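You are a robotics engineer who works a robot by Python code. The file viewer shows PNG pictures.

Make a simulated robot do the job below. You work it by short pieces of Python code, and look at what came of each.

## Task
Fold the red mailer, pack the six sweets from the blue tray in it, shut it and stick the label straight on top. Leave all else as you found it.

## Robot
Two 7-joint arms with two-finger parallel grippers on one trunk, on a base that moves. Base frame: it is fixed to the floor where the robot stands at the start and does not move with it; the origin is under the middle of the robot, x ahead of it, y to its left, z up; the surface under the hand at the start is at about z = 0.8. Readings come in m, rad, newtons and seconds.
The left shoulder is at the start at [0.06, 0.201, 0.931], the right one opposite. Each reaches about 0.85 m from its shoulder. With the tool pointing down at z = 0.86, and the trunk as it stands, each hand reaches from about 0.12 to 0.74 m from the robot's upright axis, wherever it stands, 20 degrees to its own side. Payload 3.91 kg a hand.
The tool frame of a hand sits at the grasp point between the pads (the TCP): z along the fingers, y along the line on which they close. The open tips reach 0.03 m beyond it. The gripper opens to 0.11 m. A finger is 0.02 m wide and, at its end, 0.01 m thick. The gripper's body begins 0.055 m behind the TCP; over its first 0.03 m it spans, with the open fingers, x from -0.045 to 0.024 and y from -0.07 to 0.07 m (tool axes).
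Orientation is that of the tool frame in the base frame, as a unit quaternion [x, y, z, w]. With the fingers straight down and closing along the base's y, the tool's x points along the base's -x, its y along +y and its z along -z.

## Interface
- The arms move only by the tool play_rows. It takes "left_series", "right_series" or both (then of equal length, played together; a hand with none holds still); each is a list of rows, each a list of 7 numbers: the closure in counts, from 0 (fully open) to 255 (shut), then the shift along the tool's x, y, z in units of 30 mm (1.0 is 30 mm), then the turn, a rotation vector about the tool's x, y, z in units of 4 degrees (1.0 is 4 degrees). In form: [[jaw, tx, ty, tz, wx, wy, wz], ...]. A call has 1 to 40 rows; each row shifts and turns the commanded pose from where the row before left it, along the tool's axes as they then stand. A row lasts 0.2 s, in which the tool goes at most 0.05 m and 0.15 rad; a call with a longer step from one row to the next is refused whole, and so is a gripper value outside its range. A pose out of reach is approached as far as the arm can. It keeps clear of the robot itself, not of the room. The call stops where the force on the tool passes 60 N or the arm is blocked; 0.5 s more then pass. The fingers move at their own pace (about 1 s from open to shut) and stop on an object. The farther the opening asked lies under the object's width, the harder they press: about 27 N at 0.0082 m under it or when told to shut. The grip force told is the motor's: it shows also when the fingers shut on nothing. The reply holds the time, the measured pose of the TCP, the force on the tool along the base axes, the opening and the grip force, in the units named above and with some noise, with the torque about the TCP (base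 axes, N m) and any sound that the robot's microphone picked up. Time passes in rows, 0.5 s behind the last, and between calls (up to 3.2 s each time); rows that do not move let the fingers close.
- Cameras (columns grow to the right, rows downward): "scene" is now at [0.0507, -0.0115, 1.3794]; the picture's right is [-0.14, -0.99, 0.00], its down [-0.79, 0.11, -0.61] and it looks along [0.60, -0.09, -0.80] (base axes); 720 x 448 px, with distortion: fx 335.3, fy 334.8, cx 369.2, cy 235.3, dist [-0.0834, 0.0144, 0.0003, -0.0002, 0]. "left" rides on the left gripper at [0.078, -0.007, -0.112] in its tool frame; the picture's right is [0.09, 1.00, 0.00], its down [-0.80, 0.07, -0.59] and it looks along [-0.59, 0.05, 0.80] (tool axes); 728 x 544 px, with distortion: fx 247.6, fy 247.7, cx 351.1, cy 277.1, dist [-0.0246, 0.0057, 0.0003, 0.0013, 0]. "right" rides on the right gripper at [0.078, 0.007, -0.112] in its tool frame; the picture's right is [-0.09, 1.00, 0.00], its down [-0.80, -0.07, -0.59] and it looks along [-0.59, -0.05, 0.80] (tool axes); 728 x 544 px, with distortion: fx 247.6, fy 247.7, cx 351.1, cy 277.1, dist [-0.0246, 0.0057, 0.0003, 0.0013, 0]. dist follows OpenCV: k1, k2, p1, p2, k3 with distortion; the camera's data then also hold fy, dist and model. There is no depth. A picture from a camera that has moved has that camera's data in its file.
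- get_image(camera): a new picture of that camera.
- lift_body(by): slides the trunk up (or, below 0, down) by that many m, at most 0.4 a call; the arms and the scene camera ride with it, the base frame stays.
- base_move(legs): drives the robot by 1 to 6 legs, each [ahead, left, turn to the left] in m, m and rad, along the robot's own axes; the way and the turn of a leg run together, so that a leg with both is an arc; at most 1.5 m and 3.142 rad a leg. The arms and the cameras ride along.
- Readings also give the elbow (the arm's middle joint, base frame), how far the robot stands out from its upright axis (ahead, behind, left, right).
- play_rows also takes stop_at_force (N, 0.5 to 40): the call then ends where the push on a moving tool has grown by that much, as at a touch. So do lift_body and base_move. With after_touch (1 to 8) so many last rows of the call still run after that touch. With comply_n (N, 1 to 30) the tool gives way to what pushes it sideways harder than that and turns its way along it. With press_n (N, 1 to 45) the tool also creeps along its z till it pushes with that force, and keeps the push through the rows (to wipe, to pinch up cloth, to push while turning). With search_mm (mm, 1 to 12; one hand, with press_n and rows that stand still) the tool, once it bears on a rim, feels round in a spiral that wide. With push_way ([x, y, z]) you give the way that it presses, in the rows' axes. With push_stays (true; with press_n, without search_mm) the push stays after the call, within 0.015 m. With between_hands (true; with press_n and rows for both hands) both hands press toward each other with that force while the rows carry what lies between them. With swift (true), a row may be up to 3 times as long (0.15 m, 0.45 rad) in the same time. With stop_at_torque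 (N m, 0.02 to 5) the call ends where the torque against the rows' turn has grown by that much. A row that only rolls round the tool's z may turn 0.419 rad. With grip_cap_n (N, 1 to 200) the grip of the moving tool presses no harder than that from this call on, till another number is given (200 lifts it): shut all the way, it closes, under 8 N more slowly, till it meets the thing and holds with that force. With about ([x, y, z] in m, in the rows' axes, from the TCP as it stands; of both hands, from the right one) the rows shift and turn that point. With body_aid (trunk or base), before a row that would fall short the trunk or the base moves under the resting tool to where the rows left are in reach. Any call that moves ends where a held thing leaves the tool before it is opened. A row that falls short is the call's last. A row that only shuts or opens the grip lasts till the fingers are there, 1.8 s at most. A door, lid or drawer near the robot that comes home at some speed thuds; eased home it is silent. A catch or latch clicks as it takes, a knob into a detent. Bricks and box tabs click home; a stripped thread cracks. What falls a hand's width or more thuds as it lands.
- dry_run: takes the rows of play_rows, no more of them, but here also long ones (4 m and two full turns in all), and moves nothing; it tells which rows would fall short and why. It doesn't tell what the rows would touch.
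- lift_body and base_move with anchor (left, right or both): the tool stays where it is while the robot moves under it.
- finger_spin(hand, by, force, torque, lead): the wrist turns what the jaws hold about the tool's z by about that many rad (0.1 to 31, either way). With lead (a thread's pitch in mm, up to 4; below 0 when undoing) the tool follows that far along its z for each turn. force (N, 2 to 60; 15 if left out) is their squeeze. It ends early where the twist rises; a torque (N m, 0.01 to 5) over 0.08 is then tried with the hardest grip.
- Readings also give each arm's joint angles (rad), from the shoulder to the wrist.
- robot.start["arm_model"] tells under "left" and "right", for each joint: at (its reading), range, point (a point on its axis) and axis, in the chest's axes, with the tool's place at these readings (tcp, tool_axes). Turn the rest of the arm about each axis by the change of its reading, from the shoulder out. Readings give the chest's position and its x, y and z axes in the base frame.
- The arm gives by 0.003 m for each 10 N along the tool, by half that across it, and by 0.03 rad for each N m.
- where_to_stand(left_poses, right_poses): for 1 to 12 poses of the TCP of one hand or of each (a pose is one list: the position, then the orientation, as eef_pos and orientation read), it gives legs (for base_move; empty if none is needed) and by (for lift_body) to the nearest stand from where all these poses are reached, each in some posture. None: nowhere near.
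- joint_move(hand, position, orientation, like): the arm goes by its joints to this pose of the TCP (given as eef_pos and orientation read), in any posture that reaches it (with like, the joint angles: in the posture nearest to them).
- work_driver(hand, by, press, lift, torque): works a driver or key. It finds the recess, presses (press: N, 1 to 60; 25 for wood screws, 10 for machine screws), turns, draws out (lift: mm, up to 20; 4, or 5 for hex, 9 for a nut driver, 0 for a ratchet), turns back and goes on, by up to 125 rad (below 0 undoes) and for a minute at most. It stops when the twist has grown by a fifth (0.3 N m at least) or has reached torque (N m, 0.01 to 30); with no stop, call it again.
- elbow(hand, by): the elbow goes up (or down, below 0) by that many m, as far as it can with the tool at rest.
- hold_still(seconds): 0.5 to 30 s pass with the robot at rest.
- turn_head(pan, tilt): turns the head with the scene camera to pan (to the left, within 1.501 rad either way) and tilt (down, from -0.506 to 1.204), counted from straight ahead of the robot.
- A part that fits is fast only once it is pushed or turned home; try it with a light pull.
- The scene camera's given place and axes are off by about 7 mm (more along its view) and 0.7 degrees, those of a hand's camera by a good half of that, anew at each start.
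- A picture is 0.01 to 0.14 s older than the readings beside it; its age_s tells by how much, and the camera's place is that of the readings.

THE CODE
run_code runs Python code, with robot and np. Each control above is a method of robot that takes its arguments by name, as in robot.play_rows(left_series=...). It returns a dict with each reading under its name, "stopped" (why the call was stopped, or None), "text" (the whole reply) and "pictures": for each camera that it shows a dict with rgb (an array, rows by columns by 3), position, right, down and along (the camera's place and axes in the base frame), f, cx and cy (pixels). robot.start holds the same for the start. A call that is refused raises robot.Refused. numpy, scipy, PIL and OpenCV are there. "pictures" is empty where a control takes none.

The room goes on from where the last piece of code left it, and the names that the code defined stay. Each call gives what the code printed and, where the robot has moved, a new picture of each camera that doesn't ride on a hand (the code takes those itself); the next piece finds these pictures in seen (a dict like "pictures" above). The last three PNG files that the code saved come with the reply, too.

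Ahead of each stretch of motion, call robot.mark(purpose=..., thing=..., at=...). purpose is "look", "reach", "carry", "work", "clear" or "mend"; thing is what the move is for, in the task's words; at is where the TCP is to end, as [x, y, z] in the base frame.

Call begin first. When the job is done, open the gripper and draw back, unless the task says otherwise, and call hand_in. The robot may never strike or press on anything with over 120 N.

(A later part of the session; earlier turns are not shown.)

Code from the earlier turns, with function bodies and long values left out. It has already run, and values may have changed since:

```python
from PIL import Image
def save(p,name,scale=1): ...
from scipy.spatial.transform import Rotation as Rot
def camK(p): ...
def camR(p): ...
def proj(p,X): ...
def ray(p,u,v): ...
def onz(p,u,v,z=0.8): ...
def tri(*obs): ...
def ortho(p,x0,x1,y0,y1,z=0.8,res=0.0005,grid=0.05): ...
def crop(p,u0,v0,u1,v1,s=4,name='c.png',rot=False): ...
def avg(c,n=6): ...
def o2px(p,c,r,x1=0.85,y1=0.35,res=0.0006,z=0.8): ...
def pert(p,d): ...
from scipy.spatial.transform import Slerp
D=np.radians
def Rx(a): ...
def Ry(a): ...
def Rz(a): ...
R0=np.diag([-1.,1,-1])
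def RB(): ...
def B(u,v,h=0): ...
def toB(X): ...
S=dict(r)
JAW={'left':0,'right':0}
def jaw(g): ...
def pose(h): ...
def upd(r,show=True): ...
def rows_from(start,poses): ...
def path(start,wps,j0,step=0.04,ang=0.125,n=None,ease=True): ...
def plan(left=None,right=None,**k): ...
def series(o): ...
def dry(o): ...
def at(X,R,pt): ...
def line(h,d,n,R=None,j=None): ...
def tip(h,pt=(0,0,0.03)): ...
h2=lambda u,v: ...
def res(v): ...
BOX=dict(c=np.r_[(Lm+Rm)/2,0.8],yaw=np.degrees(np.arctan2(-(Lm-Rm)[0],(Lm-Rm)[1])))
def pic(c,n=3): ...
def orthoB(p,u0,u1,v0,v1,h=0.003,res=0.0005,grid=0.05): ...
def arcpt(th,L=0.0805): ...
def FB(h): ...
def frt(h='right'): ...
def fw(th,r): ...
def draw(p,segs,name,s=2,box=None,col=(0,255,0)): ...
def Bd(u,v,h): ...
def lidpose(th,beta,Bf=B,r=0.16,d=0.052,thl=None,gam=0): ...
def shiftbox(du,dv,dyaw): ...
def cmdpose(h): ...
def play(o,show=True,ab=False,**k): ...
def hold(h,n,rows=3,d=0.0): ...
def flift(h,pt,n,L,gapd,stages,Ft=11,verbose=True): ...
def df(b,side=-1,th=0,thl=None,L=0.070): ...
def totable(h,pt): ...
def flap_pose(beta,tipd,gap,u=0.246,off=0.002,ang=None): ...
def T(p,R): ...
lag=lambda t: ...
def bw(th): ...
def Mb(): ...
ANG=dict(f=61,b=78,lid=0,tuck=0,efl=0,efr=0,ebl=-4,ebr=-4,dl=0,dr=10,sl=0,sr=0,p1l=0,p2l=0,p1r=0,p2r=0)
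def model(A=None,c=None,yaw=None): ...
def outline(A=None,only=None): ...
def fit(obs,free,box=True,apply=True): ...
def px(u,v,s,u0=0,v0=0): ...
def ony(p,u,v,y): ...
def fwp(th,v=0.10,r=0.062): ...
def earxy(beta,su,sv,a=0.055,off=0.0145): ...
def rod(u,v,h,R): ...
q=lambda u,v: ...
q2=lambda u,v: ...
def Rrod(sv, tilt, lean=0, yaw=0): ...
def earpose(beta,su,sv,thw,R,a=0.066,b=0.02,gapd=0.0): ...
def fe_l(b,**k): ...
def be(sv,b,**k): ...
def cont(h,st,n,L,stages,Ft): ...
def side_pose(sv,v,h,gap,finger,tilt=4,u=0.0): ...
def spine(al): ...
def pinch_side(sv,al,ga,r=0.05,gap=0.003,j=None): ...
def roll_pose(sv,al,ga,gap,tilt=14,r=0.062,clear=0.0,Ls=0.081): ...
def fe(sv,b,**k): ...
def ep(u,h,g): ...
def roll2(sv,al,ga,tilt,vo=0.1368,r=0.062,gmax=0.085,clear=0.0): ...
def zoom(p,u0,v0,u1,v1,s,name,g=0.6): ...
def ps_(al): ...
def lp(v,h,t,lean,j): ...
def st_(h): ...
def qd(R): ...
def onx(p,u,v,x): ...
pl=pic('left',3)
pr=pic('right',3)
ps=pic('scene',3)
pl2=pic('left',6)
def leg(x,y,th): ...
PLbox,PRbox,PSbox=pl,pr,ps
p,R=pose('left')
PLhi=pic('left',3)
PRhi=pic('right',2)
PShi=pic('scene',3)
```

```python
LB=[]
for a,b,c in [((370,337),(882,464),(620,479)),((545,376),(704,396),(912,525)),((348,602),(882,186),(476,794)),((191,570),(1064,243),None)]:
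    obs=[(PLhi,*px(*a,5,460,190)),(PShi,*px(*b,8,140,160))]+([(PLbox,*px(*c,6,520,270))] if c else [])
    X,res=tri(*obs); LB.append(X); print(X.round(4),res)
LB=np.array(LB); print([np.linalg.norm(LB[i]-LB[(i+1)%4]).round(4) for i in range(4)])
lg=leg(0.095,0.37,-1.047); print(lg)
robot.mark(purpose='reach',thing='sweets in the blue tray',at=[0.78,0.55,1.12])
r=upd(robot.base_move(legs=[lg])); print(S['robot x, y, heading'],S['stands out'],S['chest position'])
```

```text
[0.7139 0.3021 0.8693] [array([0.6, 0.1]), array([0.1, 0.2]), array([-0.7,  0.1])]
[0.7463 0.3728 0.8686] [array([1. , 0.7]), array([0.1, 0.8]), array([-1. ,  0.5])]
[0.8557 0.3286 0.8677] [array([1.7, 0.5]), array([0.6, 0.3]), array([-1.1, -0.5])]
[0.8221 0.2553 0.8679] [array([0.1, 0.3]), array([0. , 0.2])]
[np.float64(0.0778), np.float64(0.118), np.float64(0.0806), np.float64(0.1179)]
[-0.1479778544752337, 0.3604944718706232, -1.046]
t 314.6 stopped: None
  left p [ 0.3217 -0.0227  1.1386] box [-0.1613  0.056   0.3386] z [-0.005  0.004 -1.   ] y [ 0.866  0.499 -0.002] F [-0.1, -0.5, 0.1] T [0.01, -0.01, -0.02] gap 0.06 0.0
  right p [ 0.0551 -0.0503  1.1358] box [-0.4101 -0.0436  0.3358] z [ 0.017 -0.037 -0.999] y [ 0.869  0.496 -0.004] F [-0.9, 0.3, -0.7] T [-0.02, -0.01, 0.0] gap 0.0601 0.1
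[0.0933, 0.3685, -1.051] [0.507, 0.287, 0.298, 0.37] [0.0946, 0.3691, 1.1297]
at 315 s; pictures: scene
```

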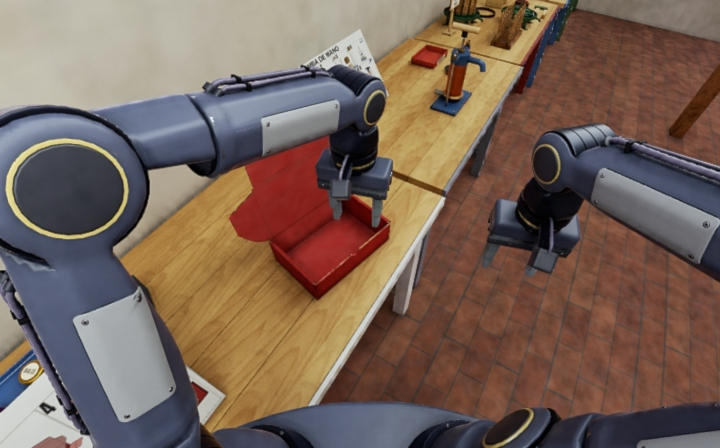

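```python
pl=pic('left',3); ps=pic('scene',3); pr=pic('right',2)
ANG.update(f=85.5,b=87,lid=-3)
draw(pl,outline(None,['f','b','sl','sr','il','ir','lid']),'a.png',2)
draw(ps,outline(None,['f','b','sl','sr','il','ir','lid']),'b.png',5,(220,130,450,320))
save(pr,'c.png',1.5)
```

```text
at 315 s; pictures: a.png, b.png, c.png
```

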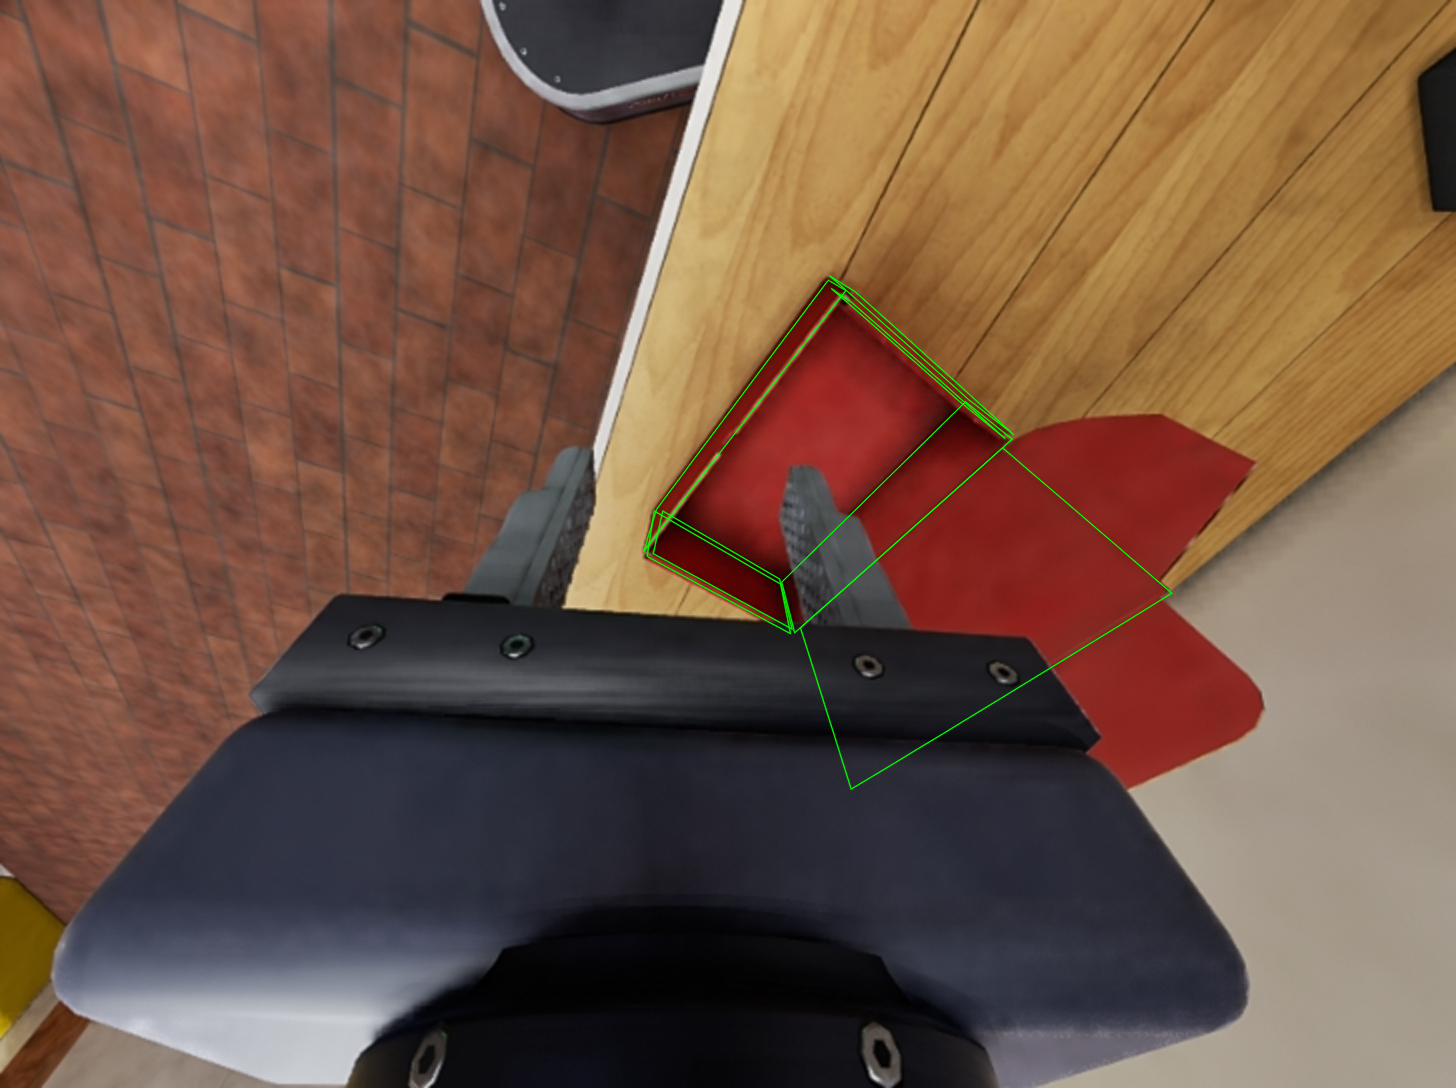

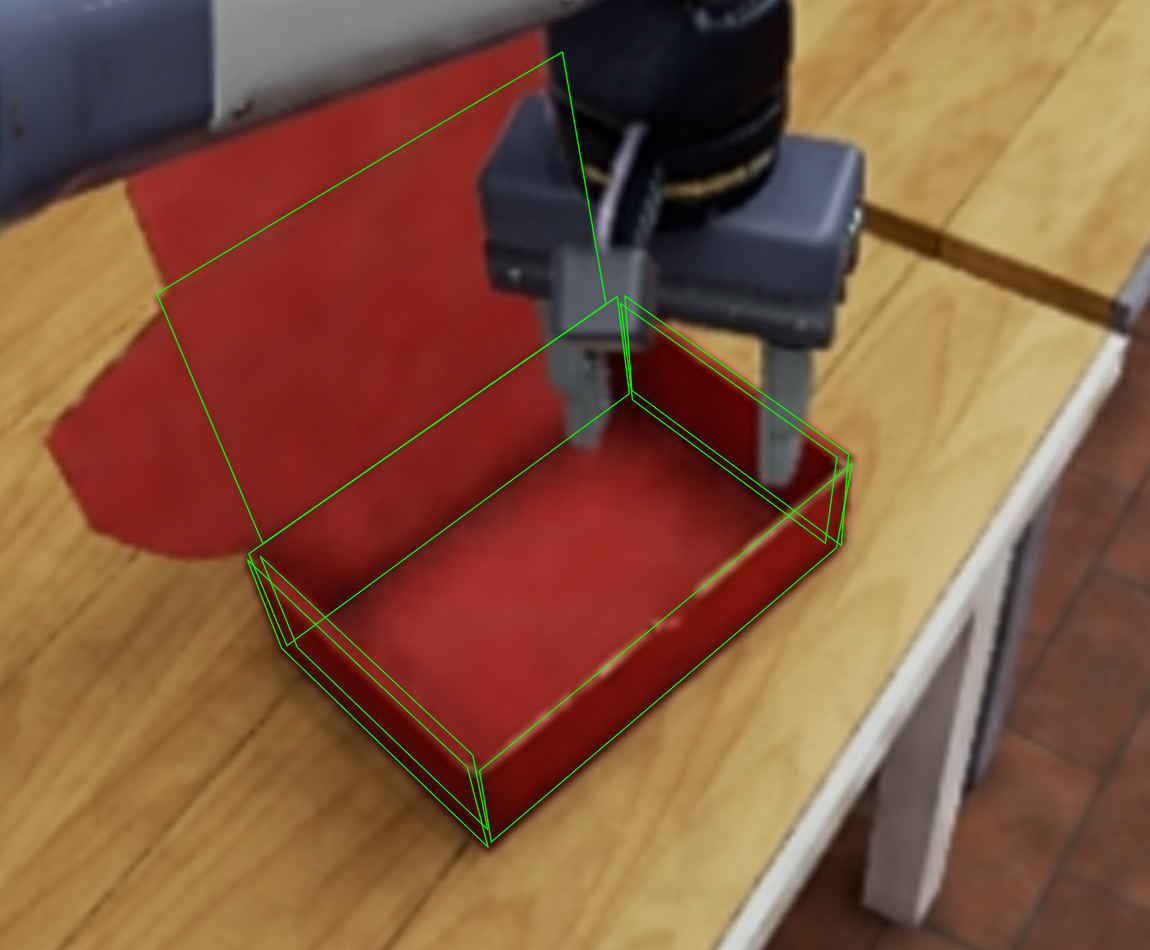

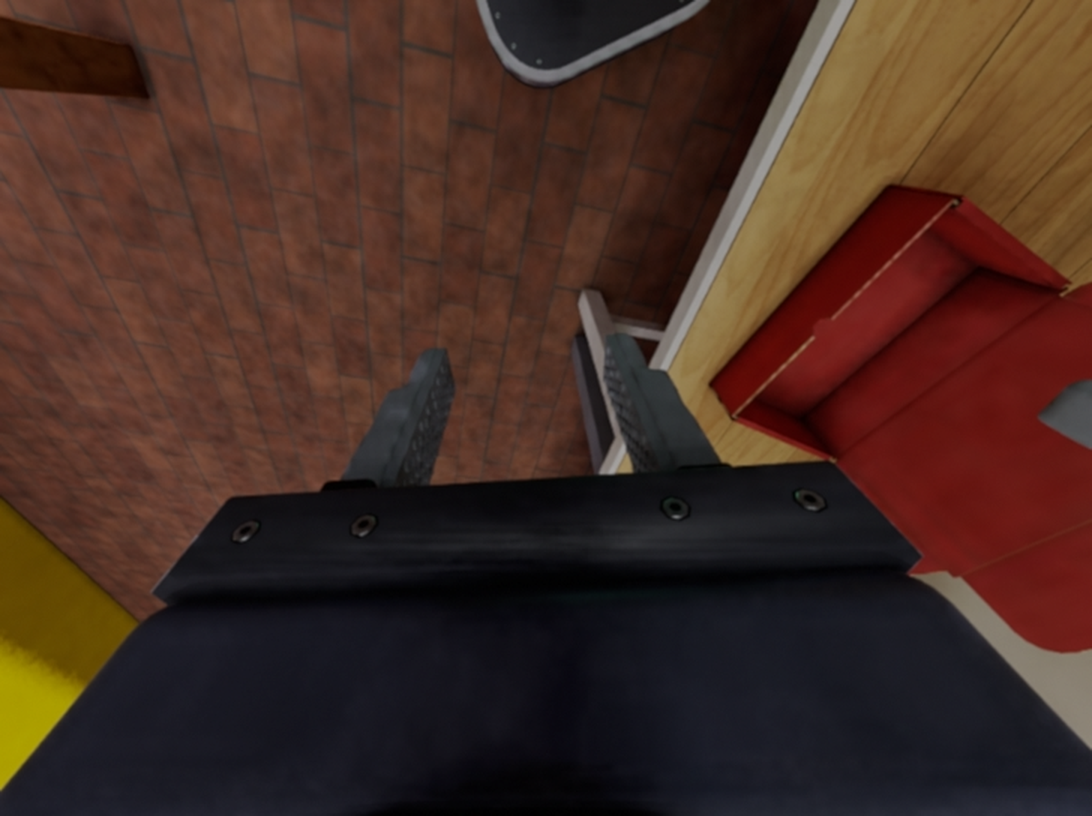

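```python
def Rh(yaw,tilt=0): return Rz(yaw)@Ry(-tilt)@R0
print(Rh(0,20)[:,2])
w=[(np.array([0.53,0.15,1.15]),Rh(-40),jaw(0.07)),(np.array([0.70,0.36,1.135]),Rh(-8,4),jaw(0.08)),(np.array([0.785,0.50,1.05]),Rh(8,8),jaw(0.085))]
o=plan(left=w,step=0.046); print(len(o['left'])); dry(o)
robot.mark(purpose='reach',thing='gold sweet tin in the blue tray',at=list(w[-1][0]))
play(o); print(S['left_elbow'],S['left_joint angles'],S['chest position'])
T1=pic('left',4); save(T1,'a.png',2)
```

```text
[ 0.34202014  0.         -0.93969262]
18
every row is in reach
t 319.2 stopped: None
  left p [0.7851 0.4994 1.0495] box [0.1413 0.6851 0.2495] z [ 0.132  0.052 -0.99 ] y [-0.398  0.917 -0.005] F [-0.5, 0.2, 0.1] T [0.0, -0.01, -0.03] gap 0.084 0.1
  right p [ 0.0556 -0.0501  1.1359] box [-0.4097 -0.0432  0.3359] z [ 0.017 -0.037 -0.999] y [ 0.869  0.496 -0.004] F [-0.2, 0.5, 0.1] T [0.0, 0.0, 0.03] gap 0.0601 0.1
  >> left joints allow a turn about the tool's z of: [3.142, -3.665]
[0.4929, 0.4224, 1.406] [0.616, 0.342, -0.733, 1.487, 0.178, 0.916, -0.162] [0.095, 0.3694, 1.1297]
at 319 s; pictures: scene, a.png
```

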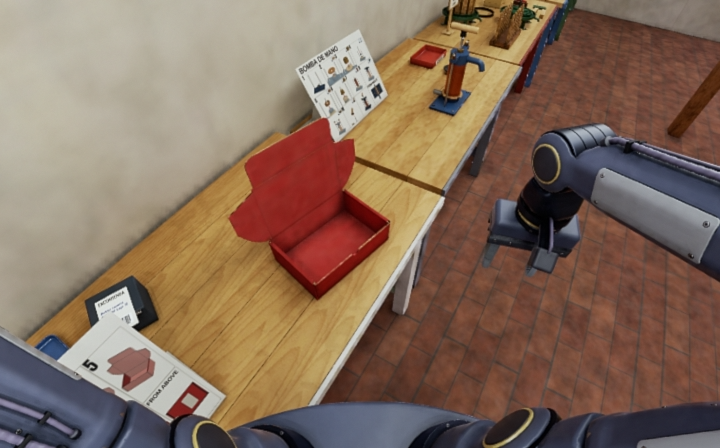

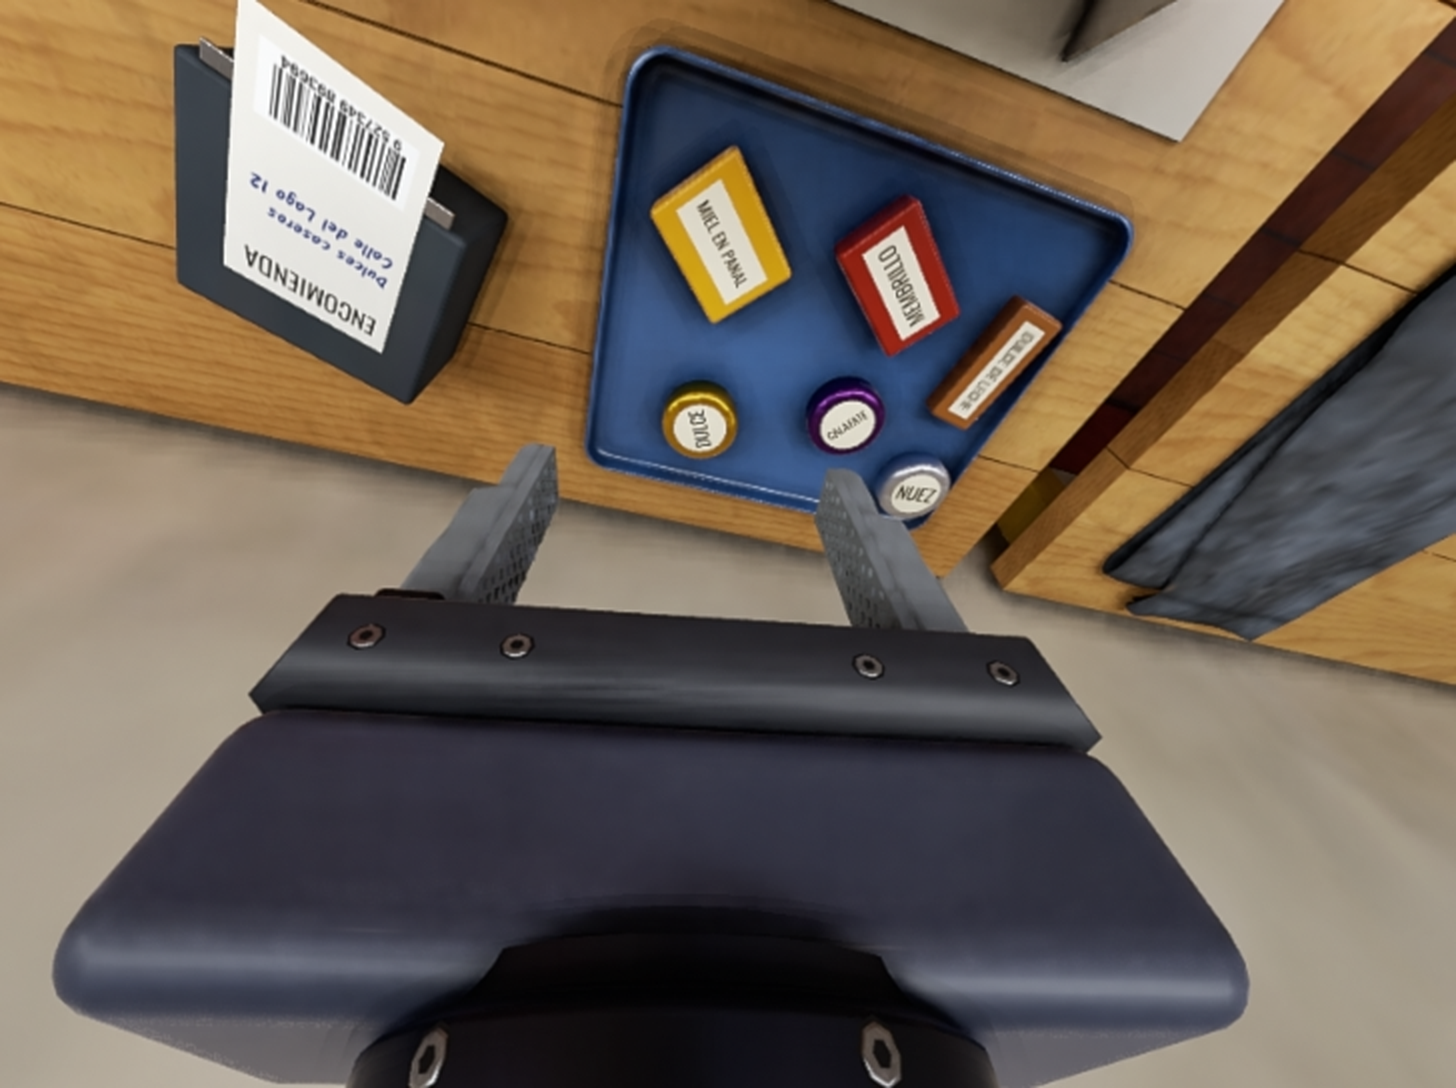

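```python
zoom(T1,285,10,580,275,4,'a.png',0.85)
Z=lambda u,v:px(u,v,2)
H=lambda u,v:px(u,v,5,460,190)
for nm,a,b in [('gold',(700,430),(707,521)),('purple',(848,426),(983,444)),('nuez',(915,494),(1127,492)),('y1',(652,214),(690,305)),('y2',(714,323),(760,390)),('y3',(791,275),(899,298)),('y4',(736,148),(826,207)),('r',(893,356),(1066,331))]:
    X,res=tri((T1,*Z(*a)),(PLhi,*H(*b))); print(nm,X.round(4),res)
for nm,a,i in [('l1',(443,144),1),('l2',(383,352),2),('l3',(224,264),3)]:
    print(nm,onz(T1,*Z(*a),0.868).round(4),LB[i].round(4))
```

```text
gold [0.8895 0.5217 0.8142] [array([-0.4,  0.5]), array([ 0.2, -0.4])]
purple [0.8635 0.6293 0.8124] [array([-1.5,  1.6]), array([ 1.1, -1.2])]
nuez [0.9107 0.7134 0.8098] [array([-0.9,  0.8]), array([ 0.7, -0.7])]
y1 [0.7594 0.465  0.8178] [array([-0.7,  1. ]), array([ 0.4, -0.5])]
y2 [0.8108 0.5129 0.8163] [array([-1. ,  1.3]), array([ 0.6, -0.8])]
y3 [0.773  0.5519 0.8152] [array([-1.2,  1.4]), array([ 0.9, -0.9])]
y4 [0.7218 0.5028 0.8163] [array([-1.7,  2.2]), array([ 1.1, -1.1])]
r [0.8077 0.638  0.809 ] [array([-2. ,  1.7]), array([ 1.6, -1.3])]
l1 [0.7426 0.3734 0.868 ] [0.7463 0.3728 0.8686]
l2 [0.8487 0.3263 0.868 ] [0.8557 0.3286 0.8677]
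l3 [0.8176 0.2539 0.868 ] [0.8221 0.2553 0.8679]
at 319 s; pictures: a.png
```

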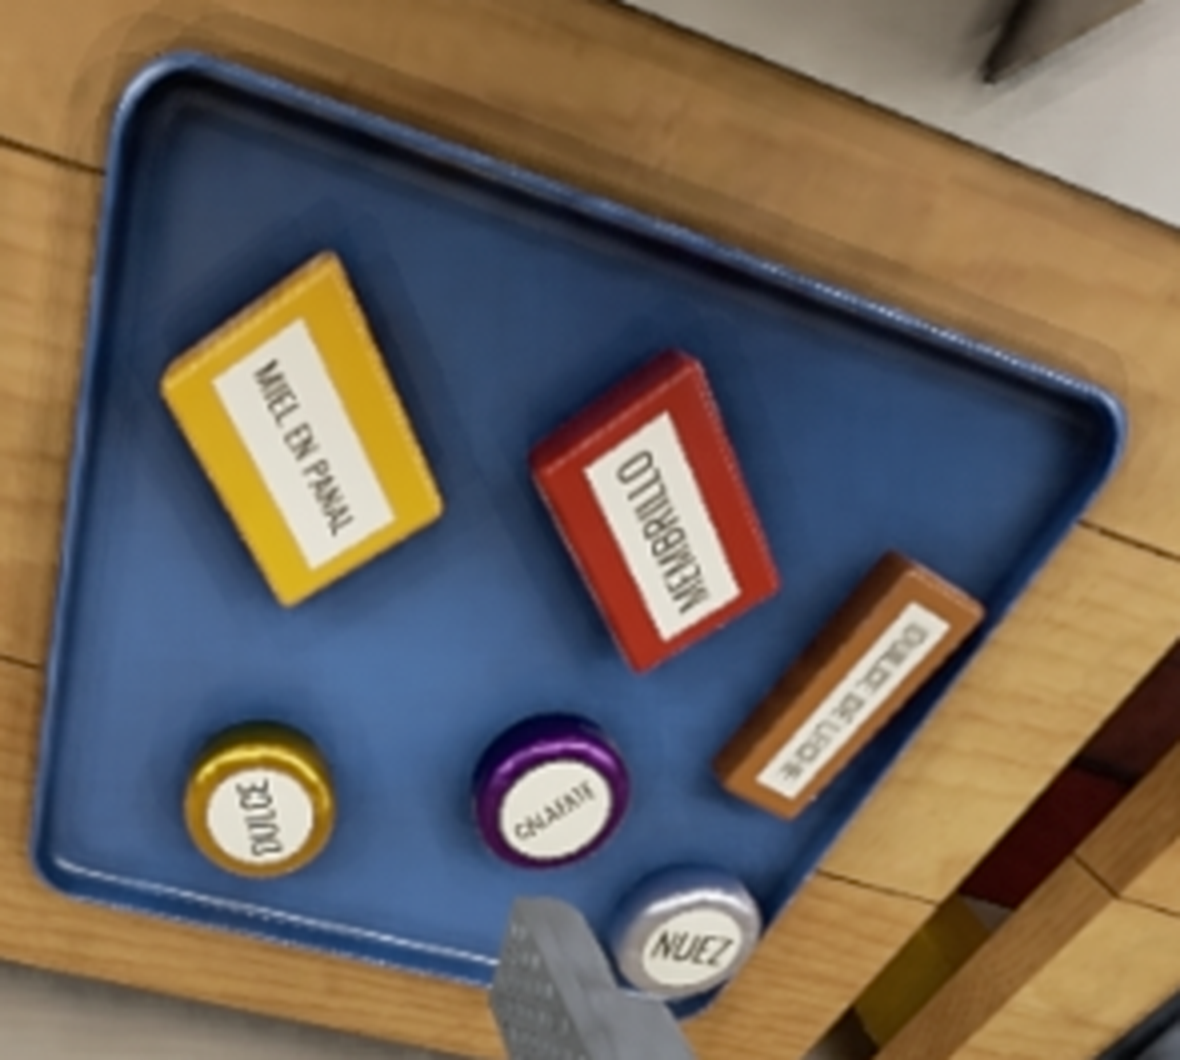

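```python
Z4=lambda u,v:px(u,v,4,285,10)
for z in (0.82,0.83):
    print(z,[ (nm,onz(T1,*Z4(*a),z).round(4)[:2]) for nm,a in dict(gold=(260,815),purple=(556,808),nuez=(690,946)).items()])
# clearance of the arm to the card
CARD=[np.array([0.605,0.312,1.067]),np.array([0.607,0.75,1.067])]
def segdist(a,b,c,d):
    t=np.linspace(0,1,60)[:,None]; P=a+(b-a)*t; Q=c+(d-c)*t
    return np.linalg.norm(P[:,None]-Q[None],axis=2).min()
def shoulder(): return np.array(S['chest position'])+np.array(S['chest axes']).T@[0.0586,0.2016,0.0003]
def elbow_pred(p,R):
    Sd=shoulder(); W=p-0.205*R[:,2]; d=np.linalg.norm(W-Sd); e=(W-Sd)/d
    a=(0.338**2-0.312**2+d*d)/(2*d); hgt=np.sqrt(max(0.338**2-a*a,0)); up=np.array([0,0,1.])-e[2]*e; up/=np.linalg.norm(up)
    E=Sd+a*e+hgt*up; return d,E,segdist(E,W,*CARD)
print(shoulder(),elbow_pred(*pose('left')),S['left_elbow'])
for nm,X in dict(gold=(0.875,0.515,0.83),purple=(0.85,0.615,0.83),nuez=(0.885,0.685,0.83)).items():
    for t in (12,16,20,25,30):
        yaw=np.degrees(np.arctan2(X[1]-0.42,X[0]-0.3)); d,E,c=elbow_pred(np.array(X),Rh(yaw,t)); print(nm,t,round(yaw),round(d,3),E.round(3),round(c,3))
```

```text
0.82 [('gold', array([0.8831, 0.5209])), ('purple', array([0.8552, 0.6265])), ('nuez', array([0.9015, 0.7066]))]
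0.83 [('gold', array([0.8774, 0.5199])), ('purple', array([0.8504, 0.6222])), ('nuez', array([0.8952, 0.6999]))]
[0.29910677 0.41855725 1.12980614] (np.float64(0.47963166736029306), array([0.48923214, 0.45104609, 1.40736842]), np.float64(0.23585549137412468)) [0.4929, 0.4224, 1.406]
gold 12 9 0.55 [0.612 0.471 1.247] 0.133
gold 16 9 0.537 [0.609 0.471 1.255] 0.13
gold 20 9 0.525 [0.607 0.47  1.26 ] 0.125
gold 25 9 0.51 [0.605 0.47  1.265] 0.117
gold 30 9 0.497 [0.604 0.47  1.267] 0.108
purple 12 20 0.551 [0.598 0.525 1.247] 0.12
purple 16 20 0.538 [0.595 0.524 1.254] 0.116
purple 20 20 0.526 [0.593 0.523 1.26 ] 0.111
purple 25 20 0.511 [0.591 0.523 1.265] 0.102
purple 30 20 0.498 [0.59  0.522 1.267] 0.093
nuez 12 24 0.609 [0.602 0.556 1.19 ] 0.1
nuez 16 24 0.596 [0.599 0.555 1.204] 0.105
nuez 20 24 0.583 [0.597 0.554 1.214] 0.106
nuez 25 24 0.569 [0.595 0.553 1.224] 0.104
nuez 30 24 0.555 [0.593 0.552 1.23 ] 0.099
at 319 s; pictures: none, as the robot has not moved
```

```python
Rg=Rh(9,12); G=np.array([0.879,0.520,0.817])
pg=at(G,Rg,[0,0,0.022])
w=[(pg-Rg[:,2]*0.075,Rg,jaw(0.08))]
o=plan(left=w,step=0.035); robot.mark(purpose='reach',thing='gold sweet tin',at=list(pg))
play(o,grip_cap_n=10); print(S['left_elbow'],elbow_pred(*pose('left')))
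T2=pic('left',4); save(T2,'a.png',2)
```

```text
t 321.0 stopped: None
  left p [0.8588 0.5174 0.9126] box [0.2073 0.7227 0.1126] z [ 0.183  0.095 -0.978] y [-0.431  0.902  0.007] F [0.8, -0.4, 0.5] T [-0.02, -0.01, -0.01] gap 0.08 0.0
  right p [ 0.0566 -0.0501  1.1374] box [-0.4087 -0.043   0.3374] z [ 0.017 -0.037 -0.999] y [ 0.869  0.496 -0.004] F [-0.5, 1.4, -0.2] T [-0.01, 0.0, -0.01] gap 0.0601 0.0
  >> left joints allow a turn about the tool's z of: [3.491, -3.665]
[0.5882, 0.414, 1.3055] (np.float64(0.5257623870244), array([0.58042965, 0.46704921, 1.31181762]), np.float64(0.1713082445310738))
at 321 s; pictures: scene, a.png
```

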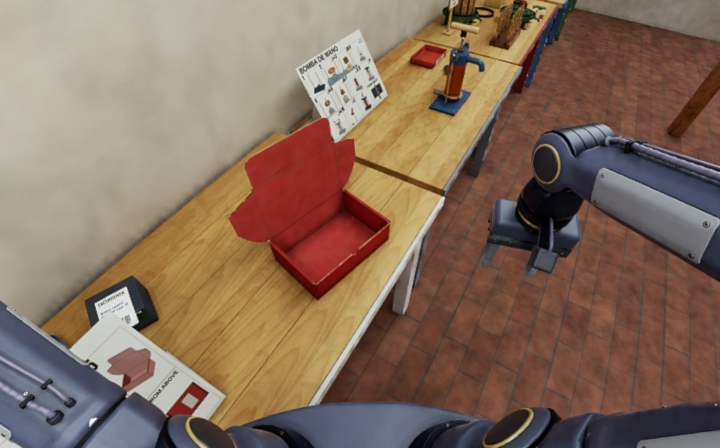

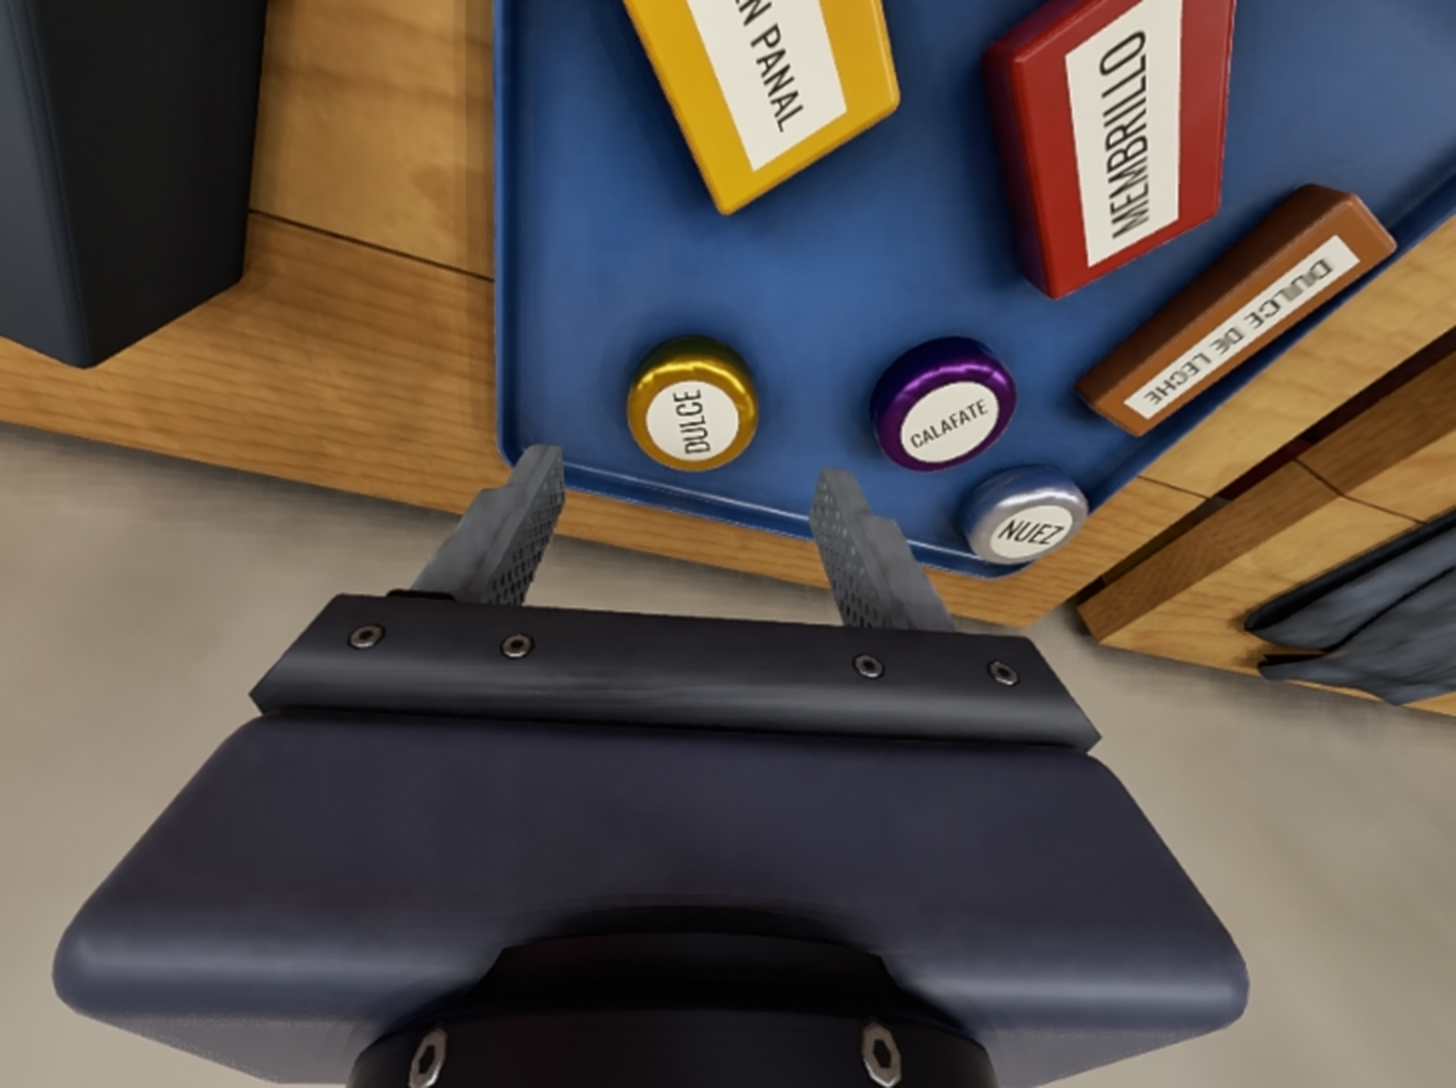

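```python
for nm,a,b in [('gold',(260,815),(693,420)),('purple',(556,808),(948,421)),('nuez',(690,946),(1030,532)),
 ('ylab1',(312,568),(754,170)),('ylab2',(395,521),(847,113)),('rlab1',(668,640),(1088,266)),('rlab2',(740,594),(1178,222)),('rlab3',(585,466),(1066,60)),
 ('blab1',(756,777),(1123,402)),('blab2',(790,798),(1147,417)),('blab3',(950,625),(1359,260)),('blab4',(912,602),(1335,236)),('seam',(39,665),(493,280)),('holder',None,None)]:
    if a: X,res=tri((T1,*Z4(*a)),(T2,*Z(*b))); print(nm,X.round(4),res)
print(tri((T1,*Z(411,404)),(T2,*Z(85,367))))
```

```text
gold [0.8814 0.5216 0.8223] [array([ 0.6, -0.1]), array([-1.1,  0.1])]
purple [0.8503 0.6224 0.8295] [array([ 0.1, -0.2]), array([-0.2,  0.4])]
nuez [0.8944 0.6993 0.831 ] [array([ 0.1, -0.1]), array([-0.1,  0.2])]
ylab1 [0.7905 0.5175 0.8347] [array([0.7, 0.3]), array([-1.4, -0.7])]
ylab2 [0.7727 0.5373 0.835 ] [array([0.4, 0.3]), array([-0.9, -0.8])]
rlab1 [0.7877 0.6332 0.8272] [array([-0. , -0.1]), array([-0. ,  0.2])]
rlab2 [0.7696 0.6466 0.8306] [array([0.1, 0.5]), array([ 0.1, -1.1])]
rlab3 [0.7489 0.5867 0.8295] [array([0.6, 1.1]), array([-0.9, -2.9])]
blab1 [0.8249 0.6876 0.8259] [array([-0. ,  0.2]), array([ 0.1, -0.3])]
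blab2 [0.8287 0.7037 0.8257] [array([ 0.1, -0.4]), array([-0.3,  0.6])]
blab3 [0.7634 0.7191 0.8247] [array([ 0., -0.]), array([-0.,  0.])]
blab4 [0.7602 0.7024 0.8254] [array([0. , 0.3]), array([ 0.1, -0.5])]
seam [0.8577 0.4323 0.7912] [array([ 0., -0.]), array([-0. ,  0.1])]
(array([0.87637833, 0.33927057, 0.87317137]), [array([-0. , -0.1]), array([0.1, 0.2])])
at 321 s; pictures: none, as the robot has not moved
```

```python
OBJ={}
for nm,z,c in [('yellow',0.834,[(163,388),(288,606),(444,512),(333,262)]),('red',0.829,[(538,474),(642,672),(780,590),(695,366)]),('brown',0.8255,[(728,784),(790,820),(985,612),(912,564)])]:
    P=np.array([onz(T1,*Z4(*a),z) for a in c]); e=[P[(i+1)%4]-P[i] for i in range(4)]
    print(nm,P.mean(0).round(4),[np.linalg.norm(x).round(4) for x in e],[np.degrees(np.arctan2(x[1],x[0])).round(1) for x in e]); OBJ[nm]=P
for nm,z,a,b in [('gold',0.818,(627,412),(759,412)),('purple',0.82,(872,410),(1016,400)),('nuez',0.82,(962,522),(1089,510))]:
    A_,B_=onz(T2,*Z(*a),z),onz(T2,*Z(*b),z); print(nm,((A_+B_)/2).round(4),np.linalg.norm(A_-B_).round(4))
for a in [(120,100),(190,52),(1100,390),(1128,430),(715,1010),(35,860),(60,897)]: print(onz(T1,*Z4(*a),0.818).round(3))
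im=ortho(T1,0.66,0.98,0.40,0.78,z=0.825,res=0.0004,grid=0.05)
(im if hasattr(im,'save') else Image.fromarray(im)).save('a.png')
```

```text
yellow [0.7613 0.508  0.834 ] [np.float64(0.0662), np.float64(0.0517), np.float64(0.0665), np.float64(0.0517)] [np.float64(44.0), np.float64(133.5), np.float64(-136.0), np.float64(-46.2)]
red [0.7592 0.6163 0.829 ] [np.float64(0.072), np.float64(0.044), np.float64(0.0713), np.float64(0.0453)] [np.float64(50.7), np.float64(138.7), np.float64(-130.3), np.float64(-42.1)]
brown [0.7936 0.7025 0.8255] [np.float64(0.0307), np.float64(0.0819), np.float64(0.0323), np.float64(0.0808)] [np.float64(75.4), np.float64(167.8), np.float64(-102.5), np.float64(-11.0)]
gold [0.8799 0.522  0.818 ] 0.0569
purple [0.8482 0.6224 0.82  ] 0.0589
nuez [0.8932 0.7008 0.82  ] 0.0621
[0.702 0.446 0.818]
[0.69  0.461 0.818]
[0.699 0.721 0.818]
[0.706 0.736 0.818]
[0.932 0.737 0.818]
[0.923 0.44  0.818]
[0.938 0.451 0.818]
at 321 s; pictures: a.png
```

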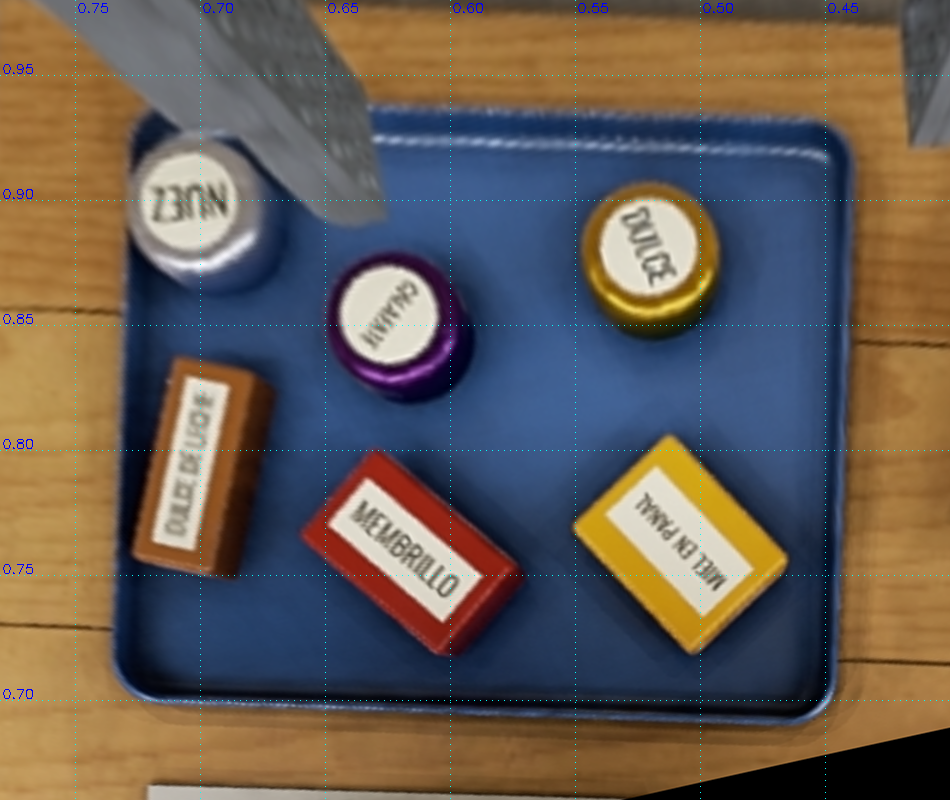

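```python
PT=np.array([0,0,0.024])
def grasp(X,R,gap,cap=10,n=4,lift=0.0):
    p=at(X,R,PT); p0,R0_=pose('left')
    rows=path((p0,R0_),[(p,R,jaw(gap))],JAW['left'],n=n+1)
    rows+=[(p,R,255)]
    play({'left':rows},grip_cap_n=cap,show=False)
    print('grasp',(pose('left')[0]-p).round(4),S['left_finger_gap'],S['left_grip_force'],S['left_contact_force'])
robot.mark(purpose='reach',thing='gold sweet tin',at=list(at([0.879,0.5215,0.817],Rg,PT)))
grasp([0.879,0.5215,0.817],Rg,0.074)
pl=pic('left',2); save(pl,'a.png',1.5)
```

```text
grasp [ 0.0001 -0.0004 -0.0013] 0.053 7.9 [-0.4, -1.2, 0.2]
at 326 s; pictures: scene, a.png
```

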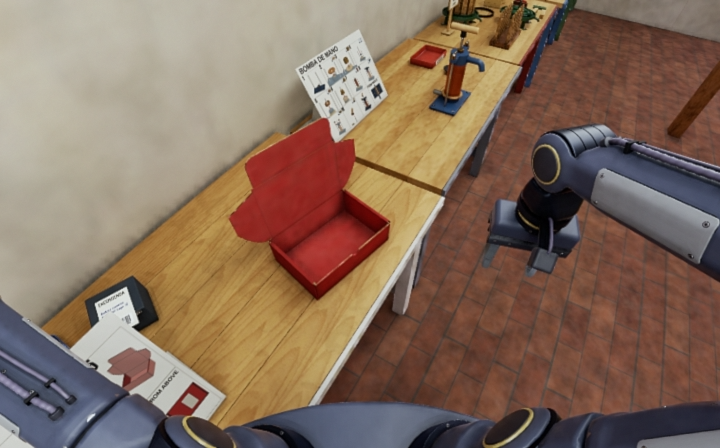

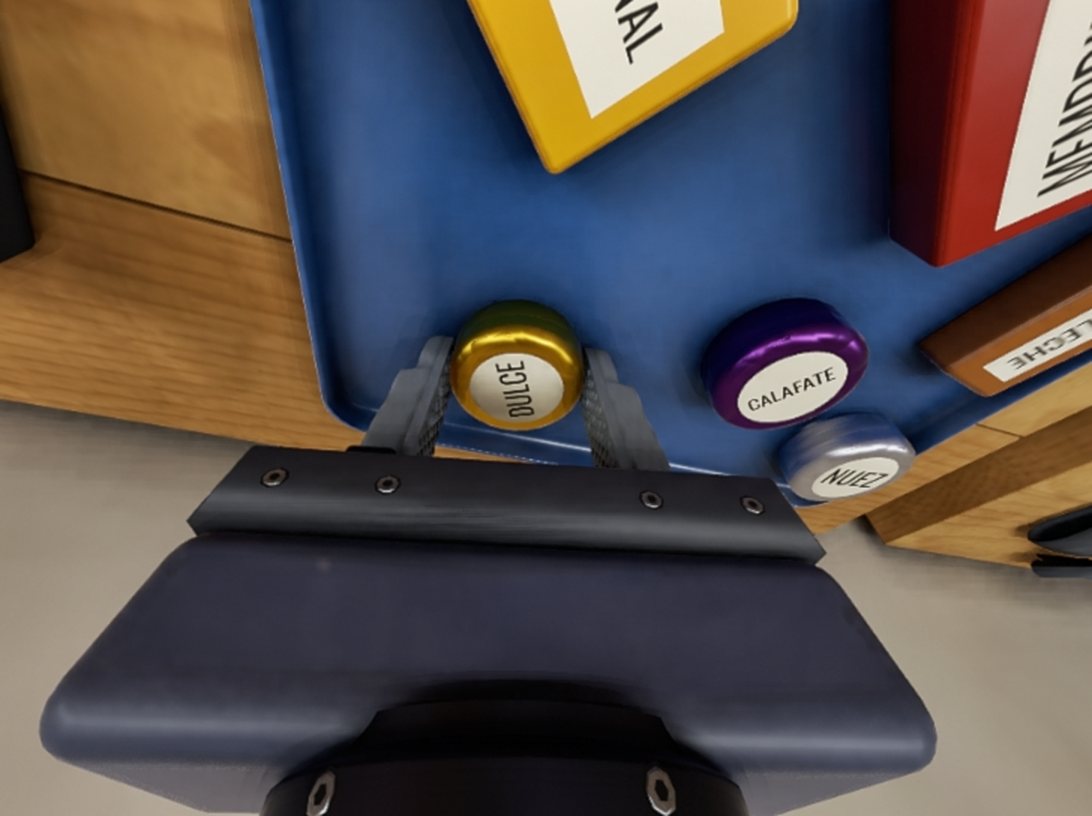

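```python
def Rbox(tilt,yaw=0): return Rh(BOX['yaw']+yaw,tilt)
def carry(u,v,hg,tilt,hover=0.10,yaw=0):
    p,R=pose('left'); Rb=Rbox(tilt,yaw); pe=at(B(u,v,hg),Rb,PT)
    sl=Slerp([0,1],Rot.from_matrix(np.array([R,Rb]))); Q=lambda s:sl(s).as_matrix()
    top=pe+[0,0,hover]-RB()[:,0]*hover*np.tan(D(tilt))*0.6
    w=[(p+[-0.004,-0.002,0.05],R,255),(np.array([0.5*p[0]+0.375,0.55*p[1]+0.165,1.0]),Q(0.15),255),(np.array([0.665,0.255,1.085]),Q(0.45),255),(np.array([0.3*top[0]+0.36,0.45*top[1]+0.09,1.04]),Q(0.8),255),(top,Rb,255)]
    return w,pe,Rb
w,pe,Rb=carry(0.049,-0.071,0.0165,12)
o=plan(left=w,step=0.044); print(len(o['left'])); print(np.array([x[0] for x in o['left']]).round(3))
dry({'left':o['left']+[(pe,Rb,255)]})
```

```text
25
[[ 0.874  0.52   0.855]
 [ 0.871  0.519  0.886]
 [ 0.861  0.509  0.924]
 [ 0.843  0.488  0.96 ]
 [ 0.821  0.462  0.99 ]
 [ 0.801  0.437  1.011]
 [ 0.778  0.409  1.031]
 [ 0.754  0.377  1.05 ]
 [ 0.729  0.344  1.065]
 [ 0.704  0.309  1.077]
 [ 0.679  0.275  1.084]
 [ 0.655  0.241  1.085]
 [ 0.629  0.207  1.083]
 [ 0.602  0.172  1.078]
 [ 0.575  0.137  1.072]
 [ 0.55   0.102  1.065]
 [ 0.528  0.066  1.057]
 [ 0.511  0.03   1.048]
 [ 0.5   -0.006  1.038]
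 [ 0.491 -0.043  1.025]
 [ 0.484 -0.08   1.008]
 [ 0.478 -0.118  0.988]
 [ 0.474 -0.156  0.966]
 [ 0.472 -0.184  0.948]
 [ 0.472 -0.198  0.94 ]]
every row is in reach
at 326 s; pictures: scene
```

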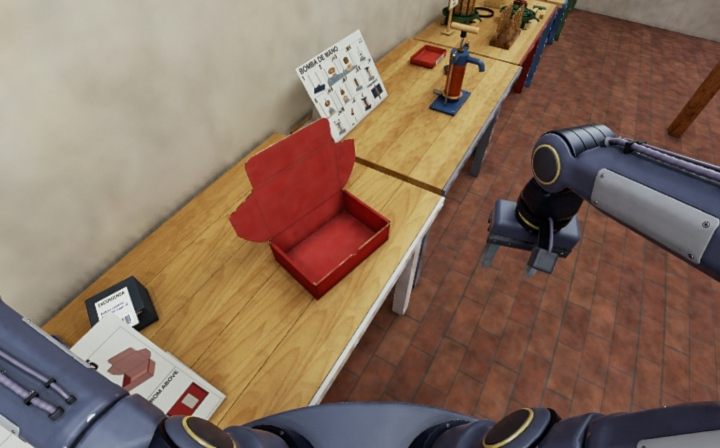

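```python
robot.mark(purpose='carry',thing='gold sweet tin',at=list(pe))
play(o); print(S['left_elbow'])
pl=pic('left',2); draw(pl,outline(None,['f','b','sl','sr','il','ir','lid','base']),'a.png',2)
```

```text
t 332.2 stopped: None
  left p [ 0.4721 -0.1974  0.9395] box [ 0.0313 -0.0708  0.1395] z [ 0.209  0.001 -0.978] y [0.001 1.    0.001] F [0.9, -0.1, -0.6] T [0.0, -0.01, 0.0] gap 0.053 8.3
  right p [ 0.0556 -0.0516  1.1348] box [-0.4092 -0.0447  0.3348] z [ 0.019 -0.038 -0.999] y [ 0.869  0.496 -0.002] F [0.0, 1.2, 0.0] T [0.0, 0.04, -0.01] gap 0.0601 0.1
  >> left joints allow a turn about the tool's z of: [4.363, -2.094]
[0.3603, 0.1041, 1.2408]
at 332 s; pictures: scene, a.png
```

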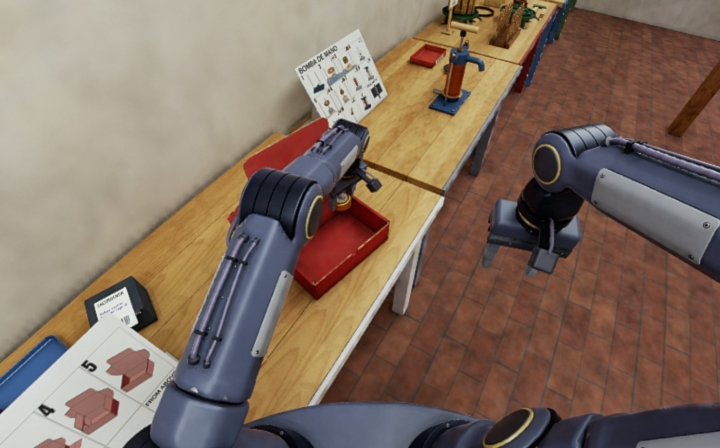

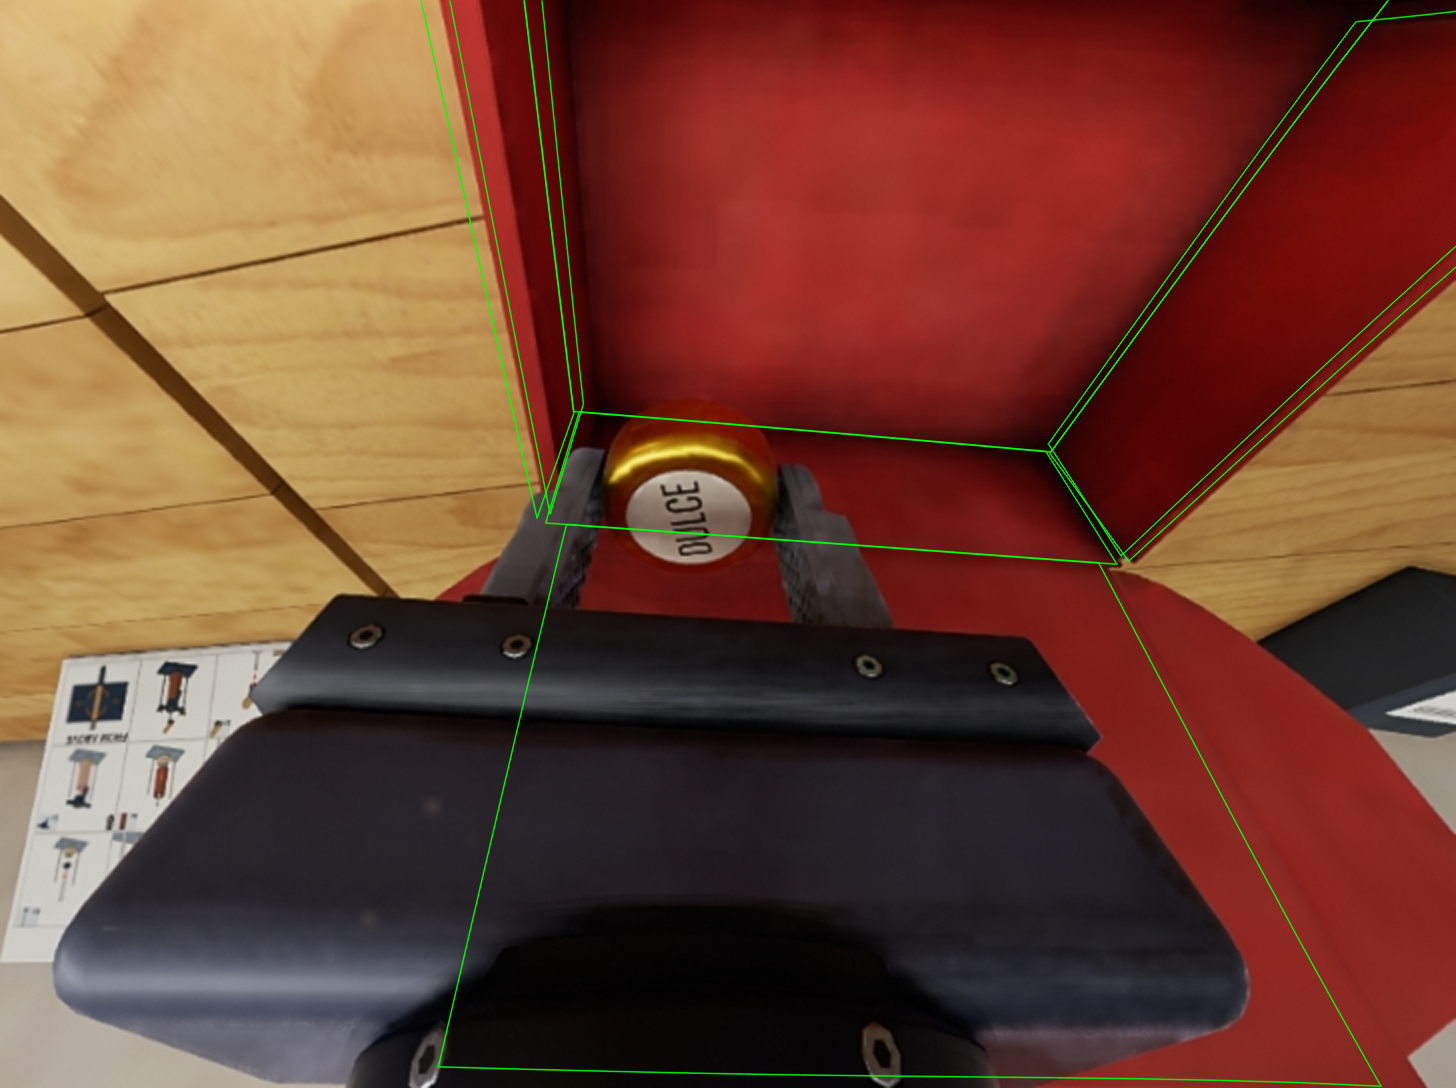

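```python
shiftbox(0.001,0.0045,0)
def place(u,v,hg,tilt,width,yaw=0,thing='sweet',op=0.008):
    Rb=Rbox(tilt,yaw); pe=at(B(u,v,hg),Rb,PT); p,R=pose('left'); H=p[2]-pe[2]
    mid=pe+(p-pe)*0.55; b=toB(mid); b[1]=toB(pe)[1]; mid=B(*b)
    rows=path((p,R),[(mid,Rb,255),(pe+[0,0,0.004],Rb,255)],255,step=0.028)+[(pe,Rb,255)]
    play({'left':rows},show=False); F=FB('left'); print('down',(toB(pose('left')[0])-toB(pe)).round(4),F.round(1),S['left_finger_gap'])
    return pe,Rb
pe,Rb=place(0.049,-0.071,0.0155,12,0.054)
pl=pic('left',2); draw(pl,outline(None,['b','sl','sr','il','ir','base']),'a.png',2)
```

```text
{'c': array([ 0.46361618, -0.11672545,  0.8       ]), 'yaw': np.float64(-15.90646781949382)}
down [0.0018 0.0004 0.001 ] [-0.2 -0.7 -0.6] 0.053
at 334 s; pictures: scene, a.png
```

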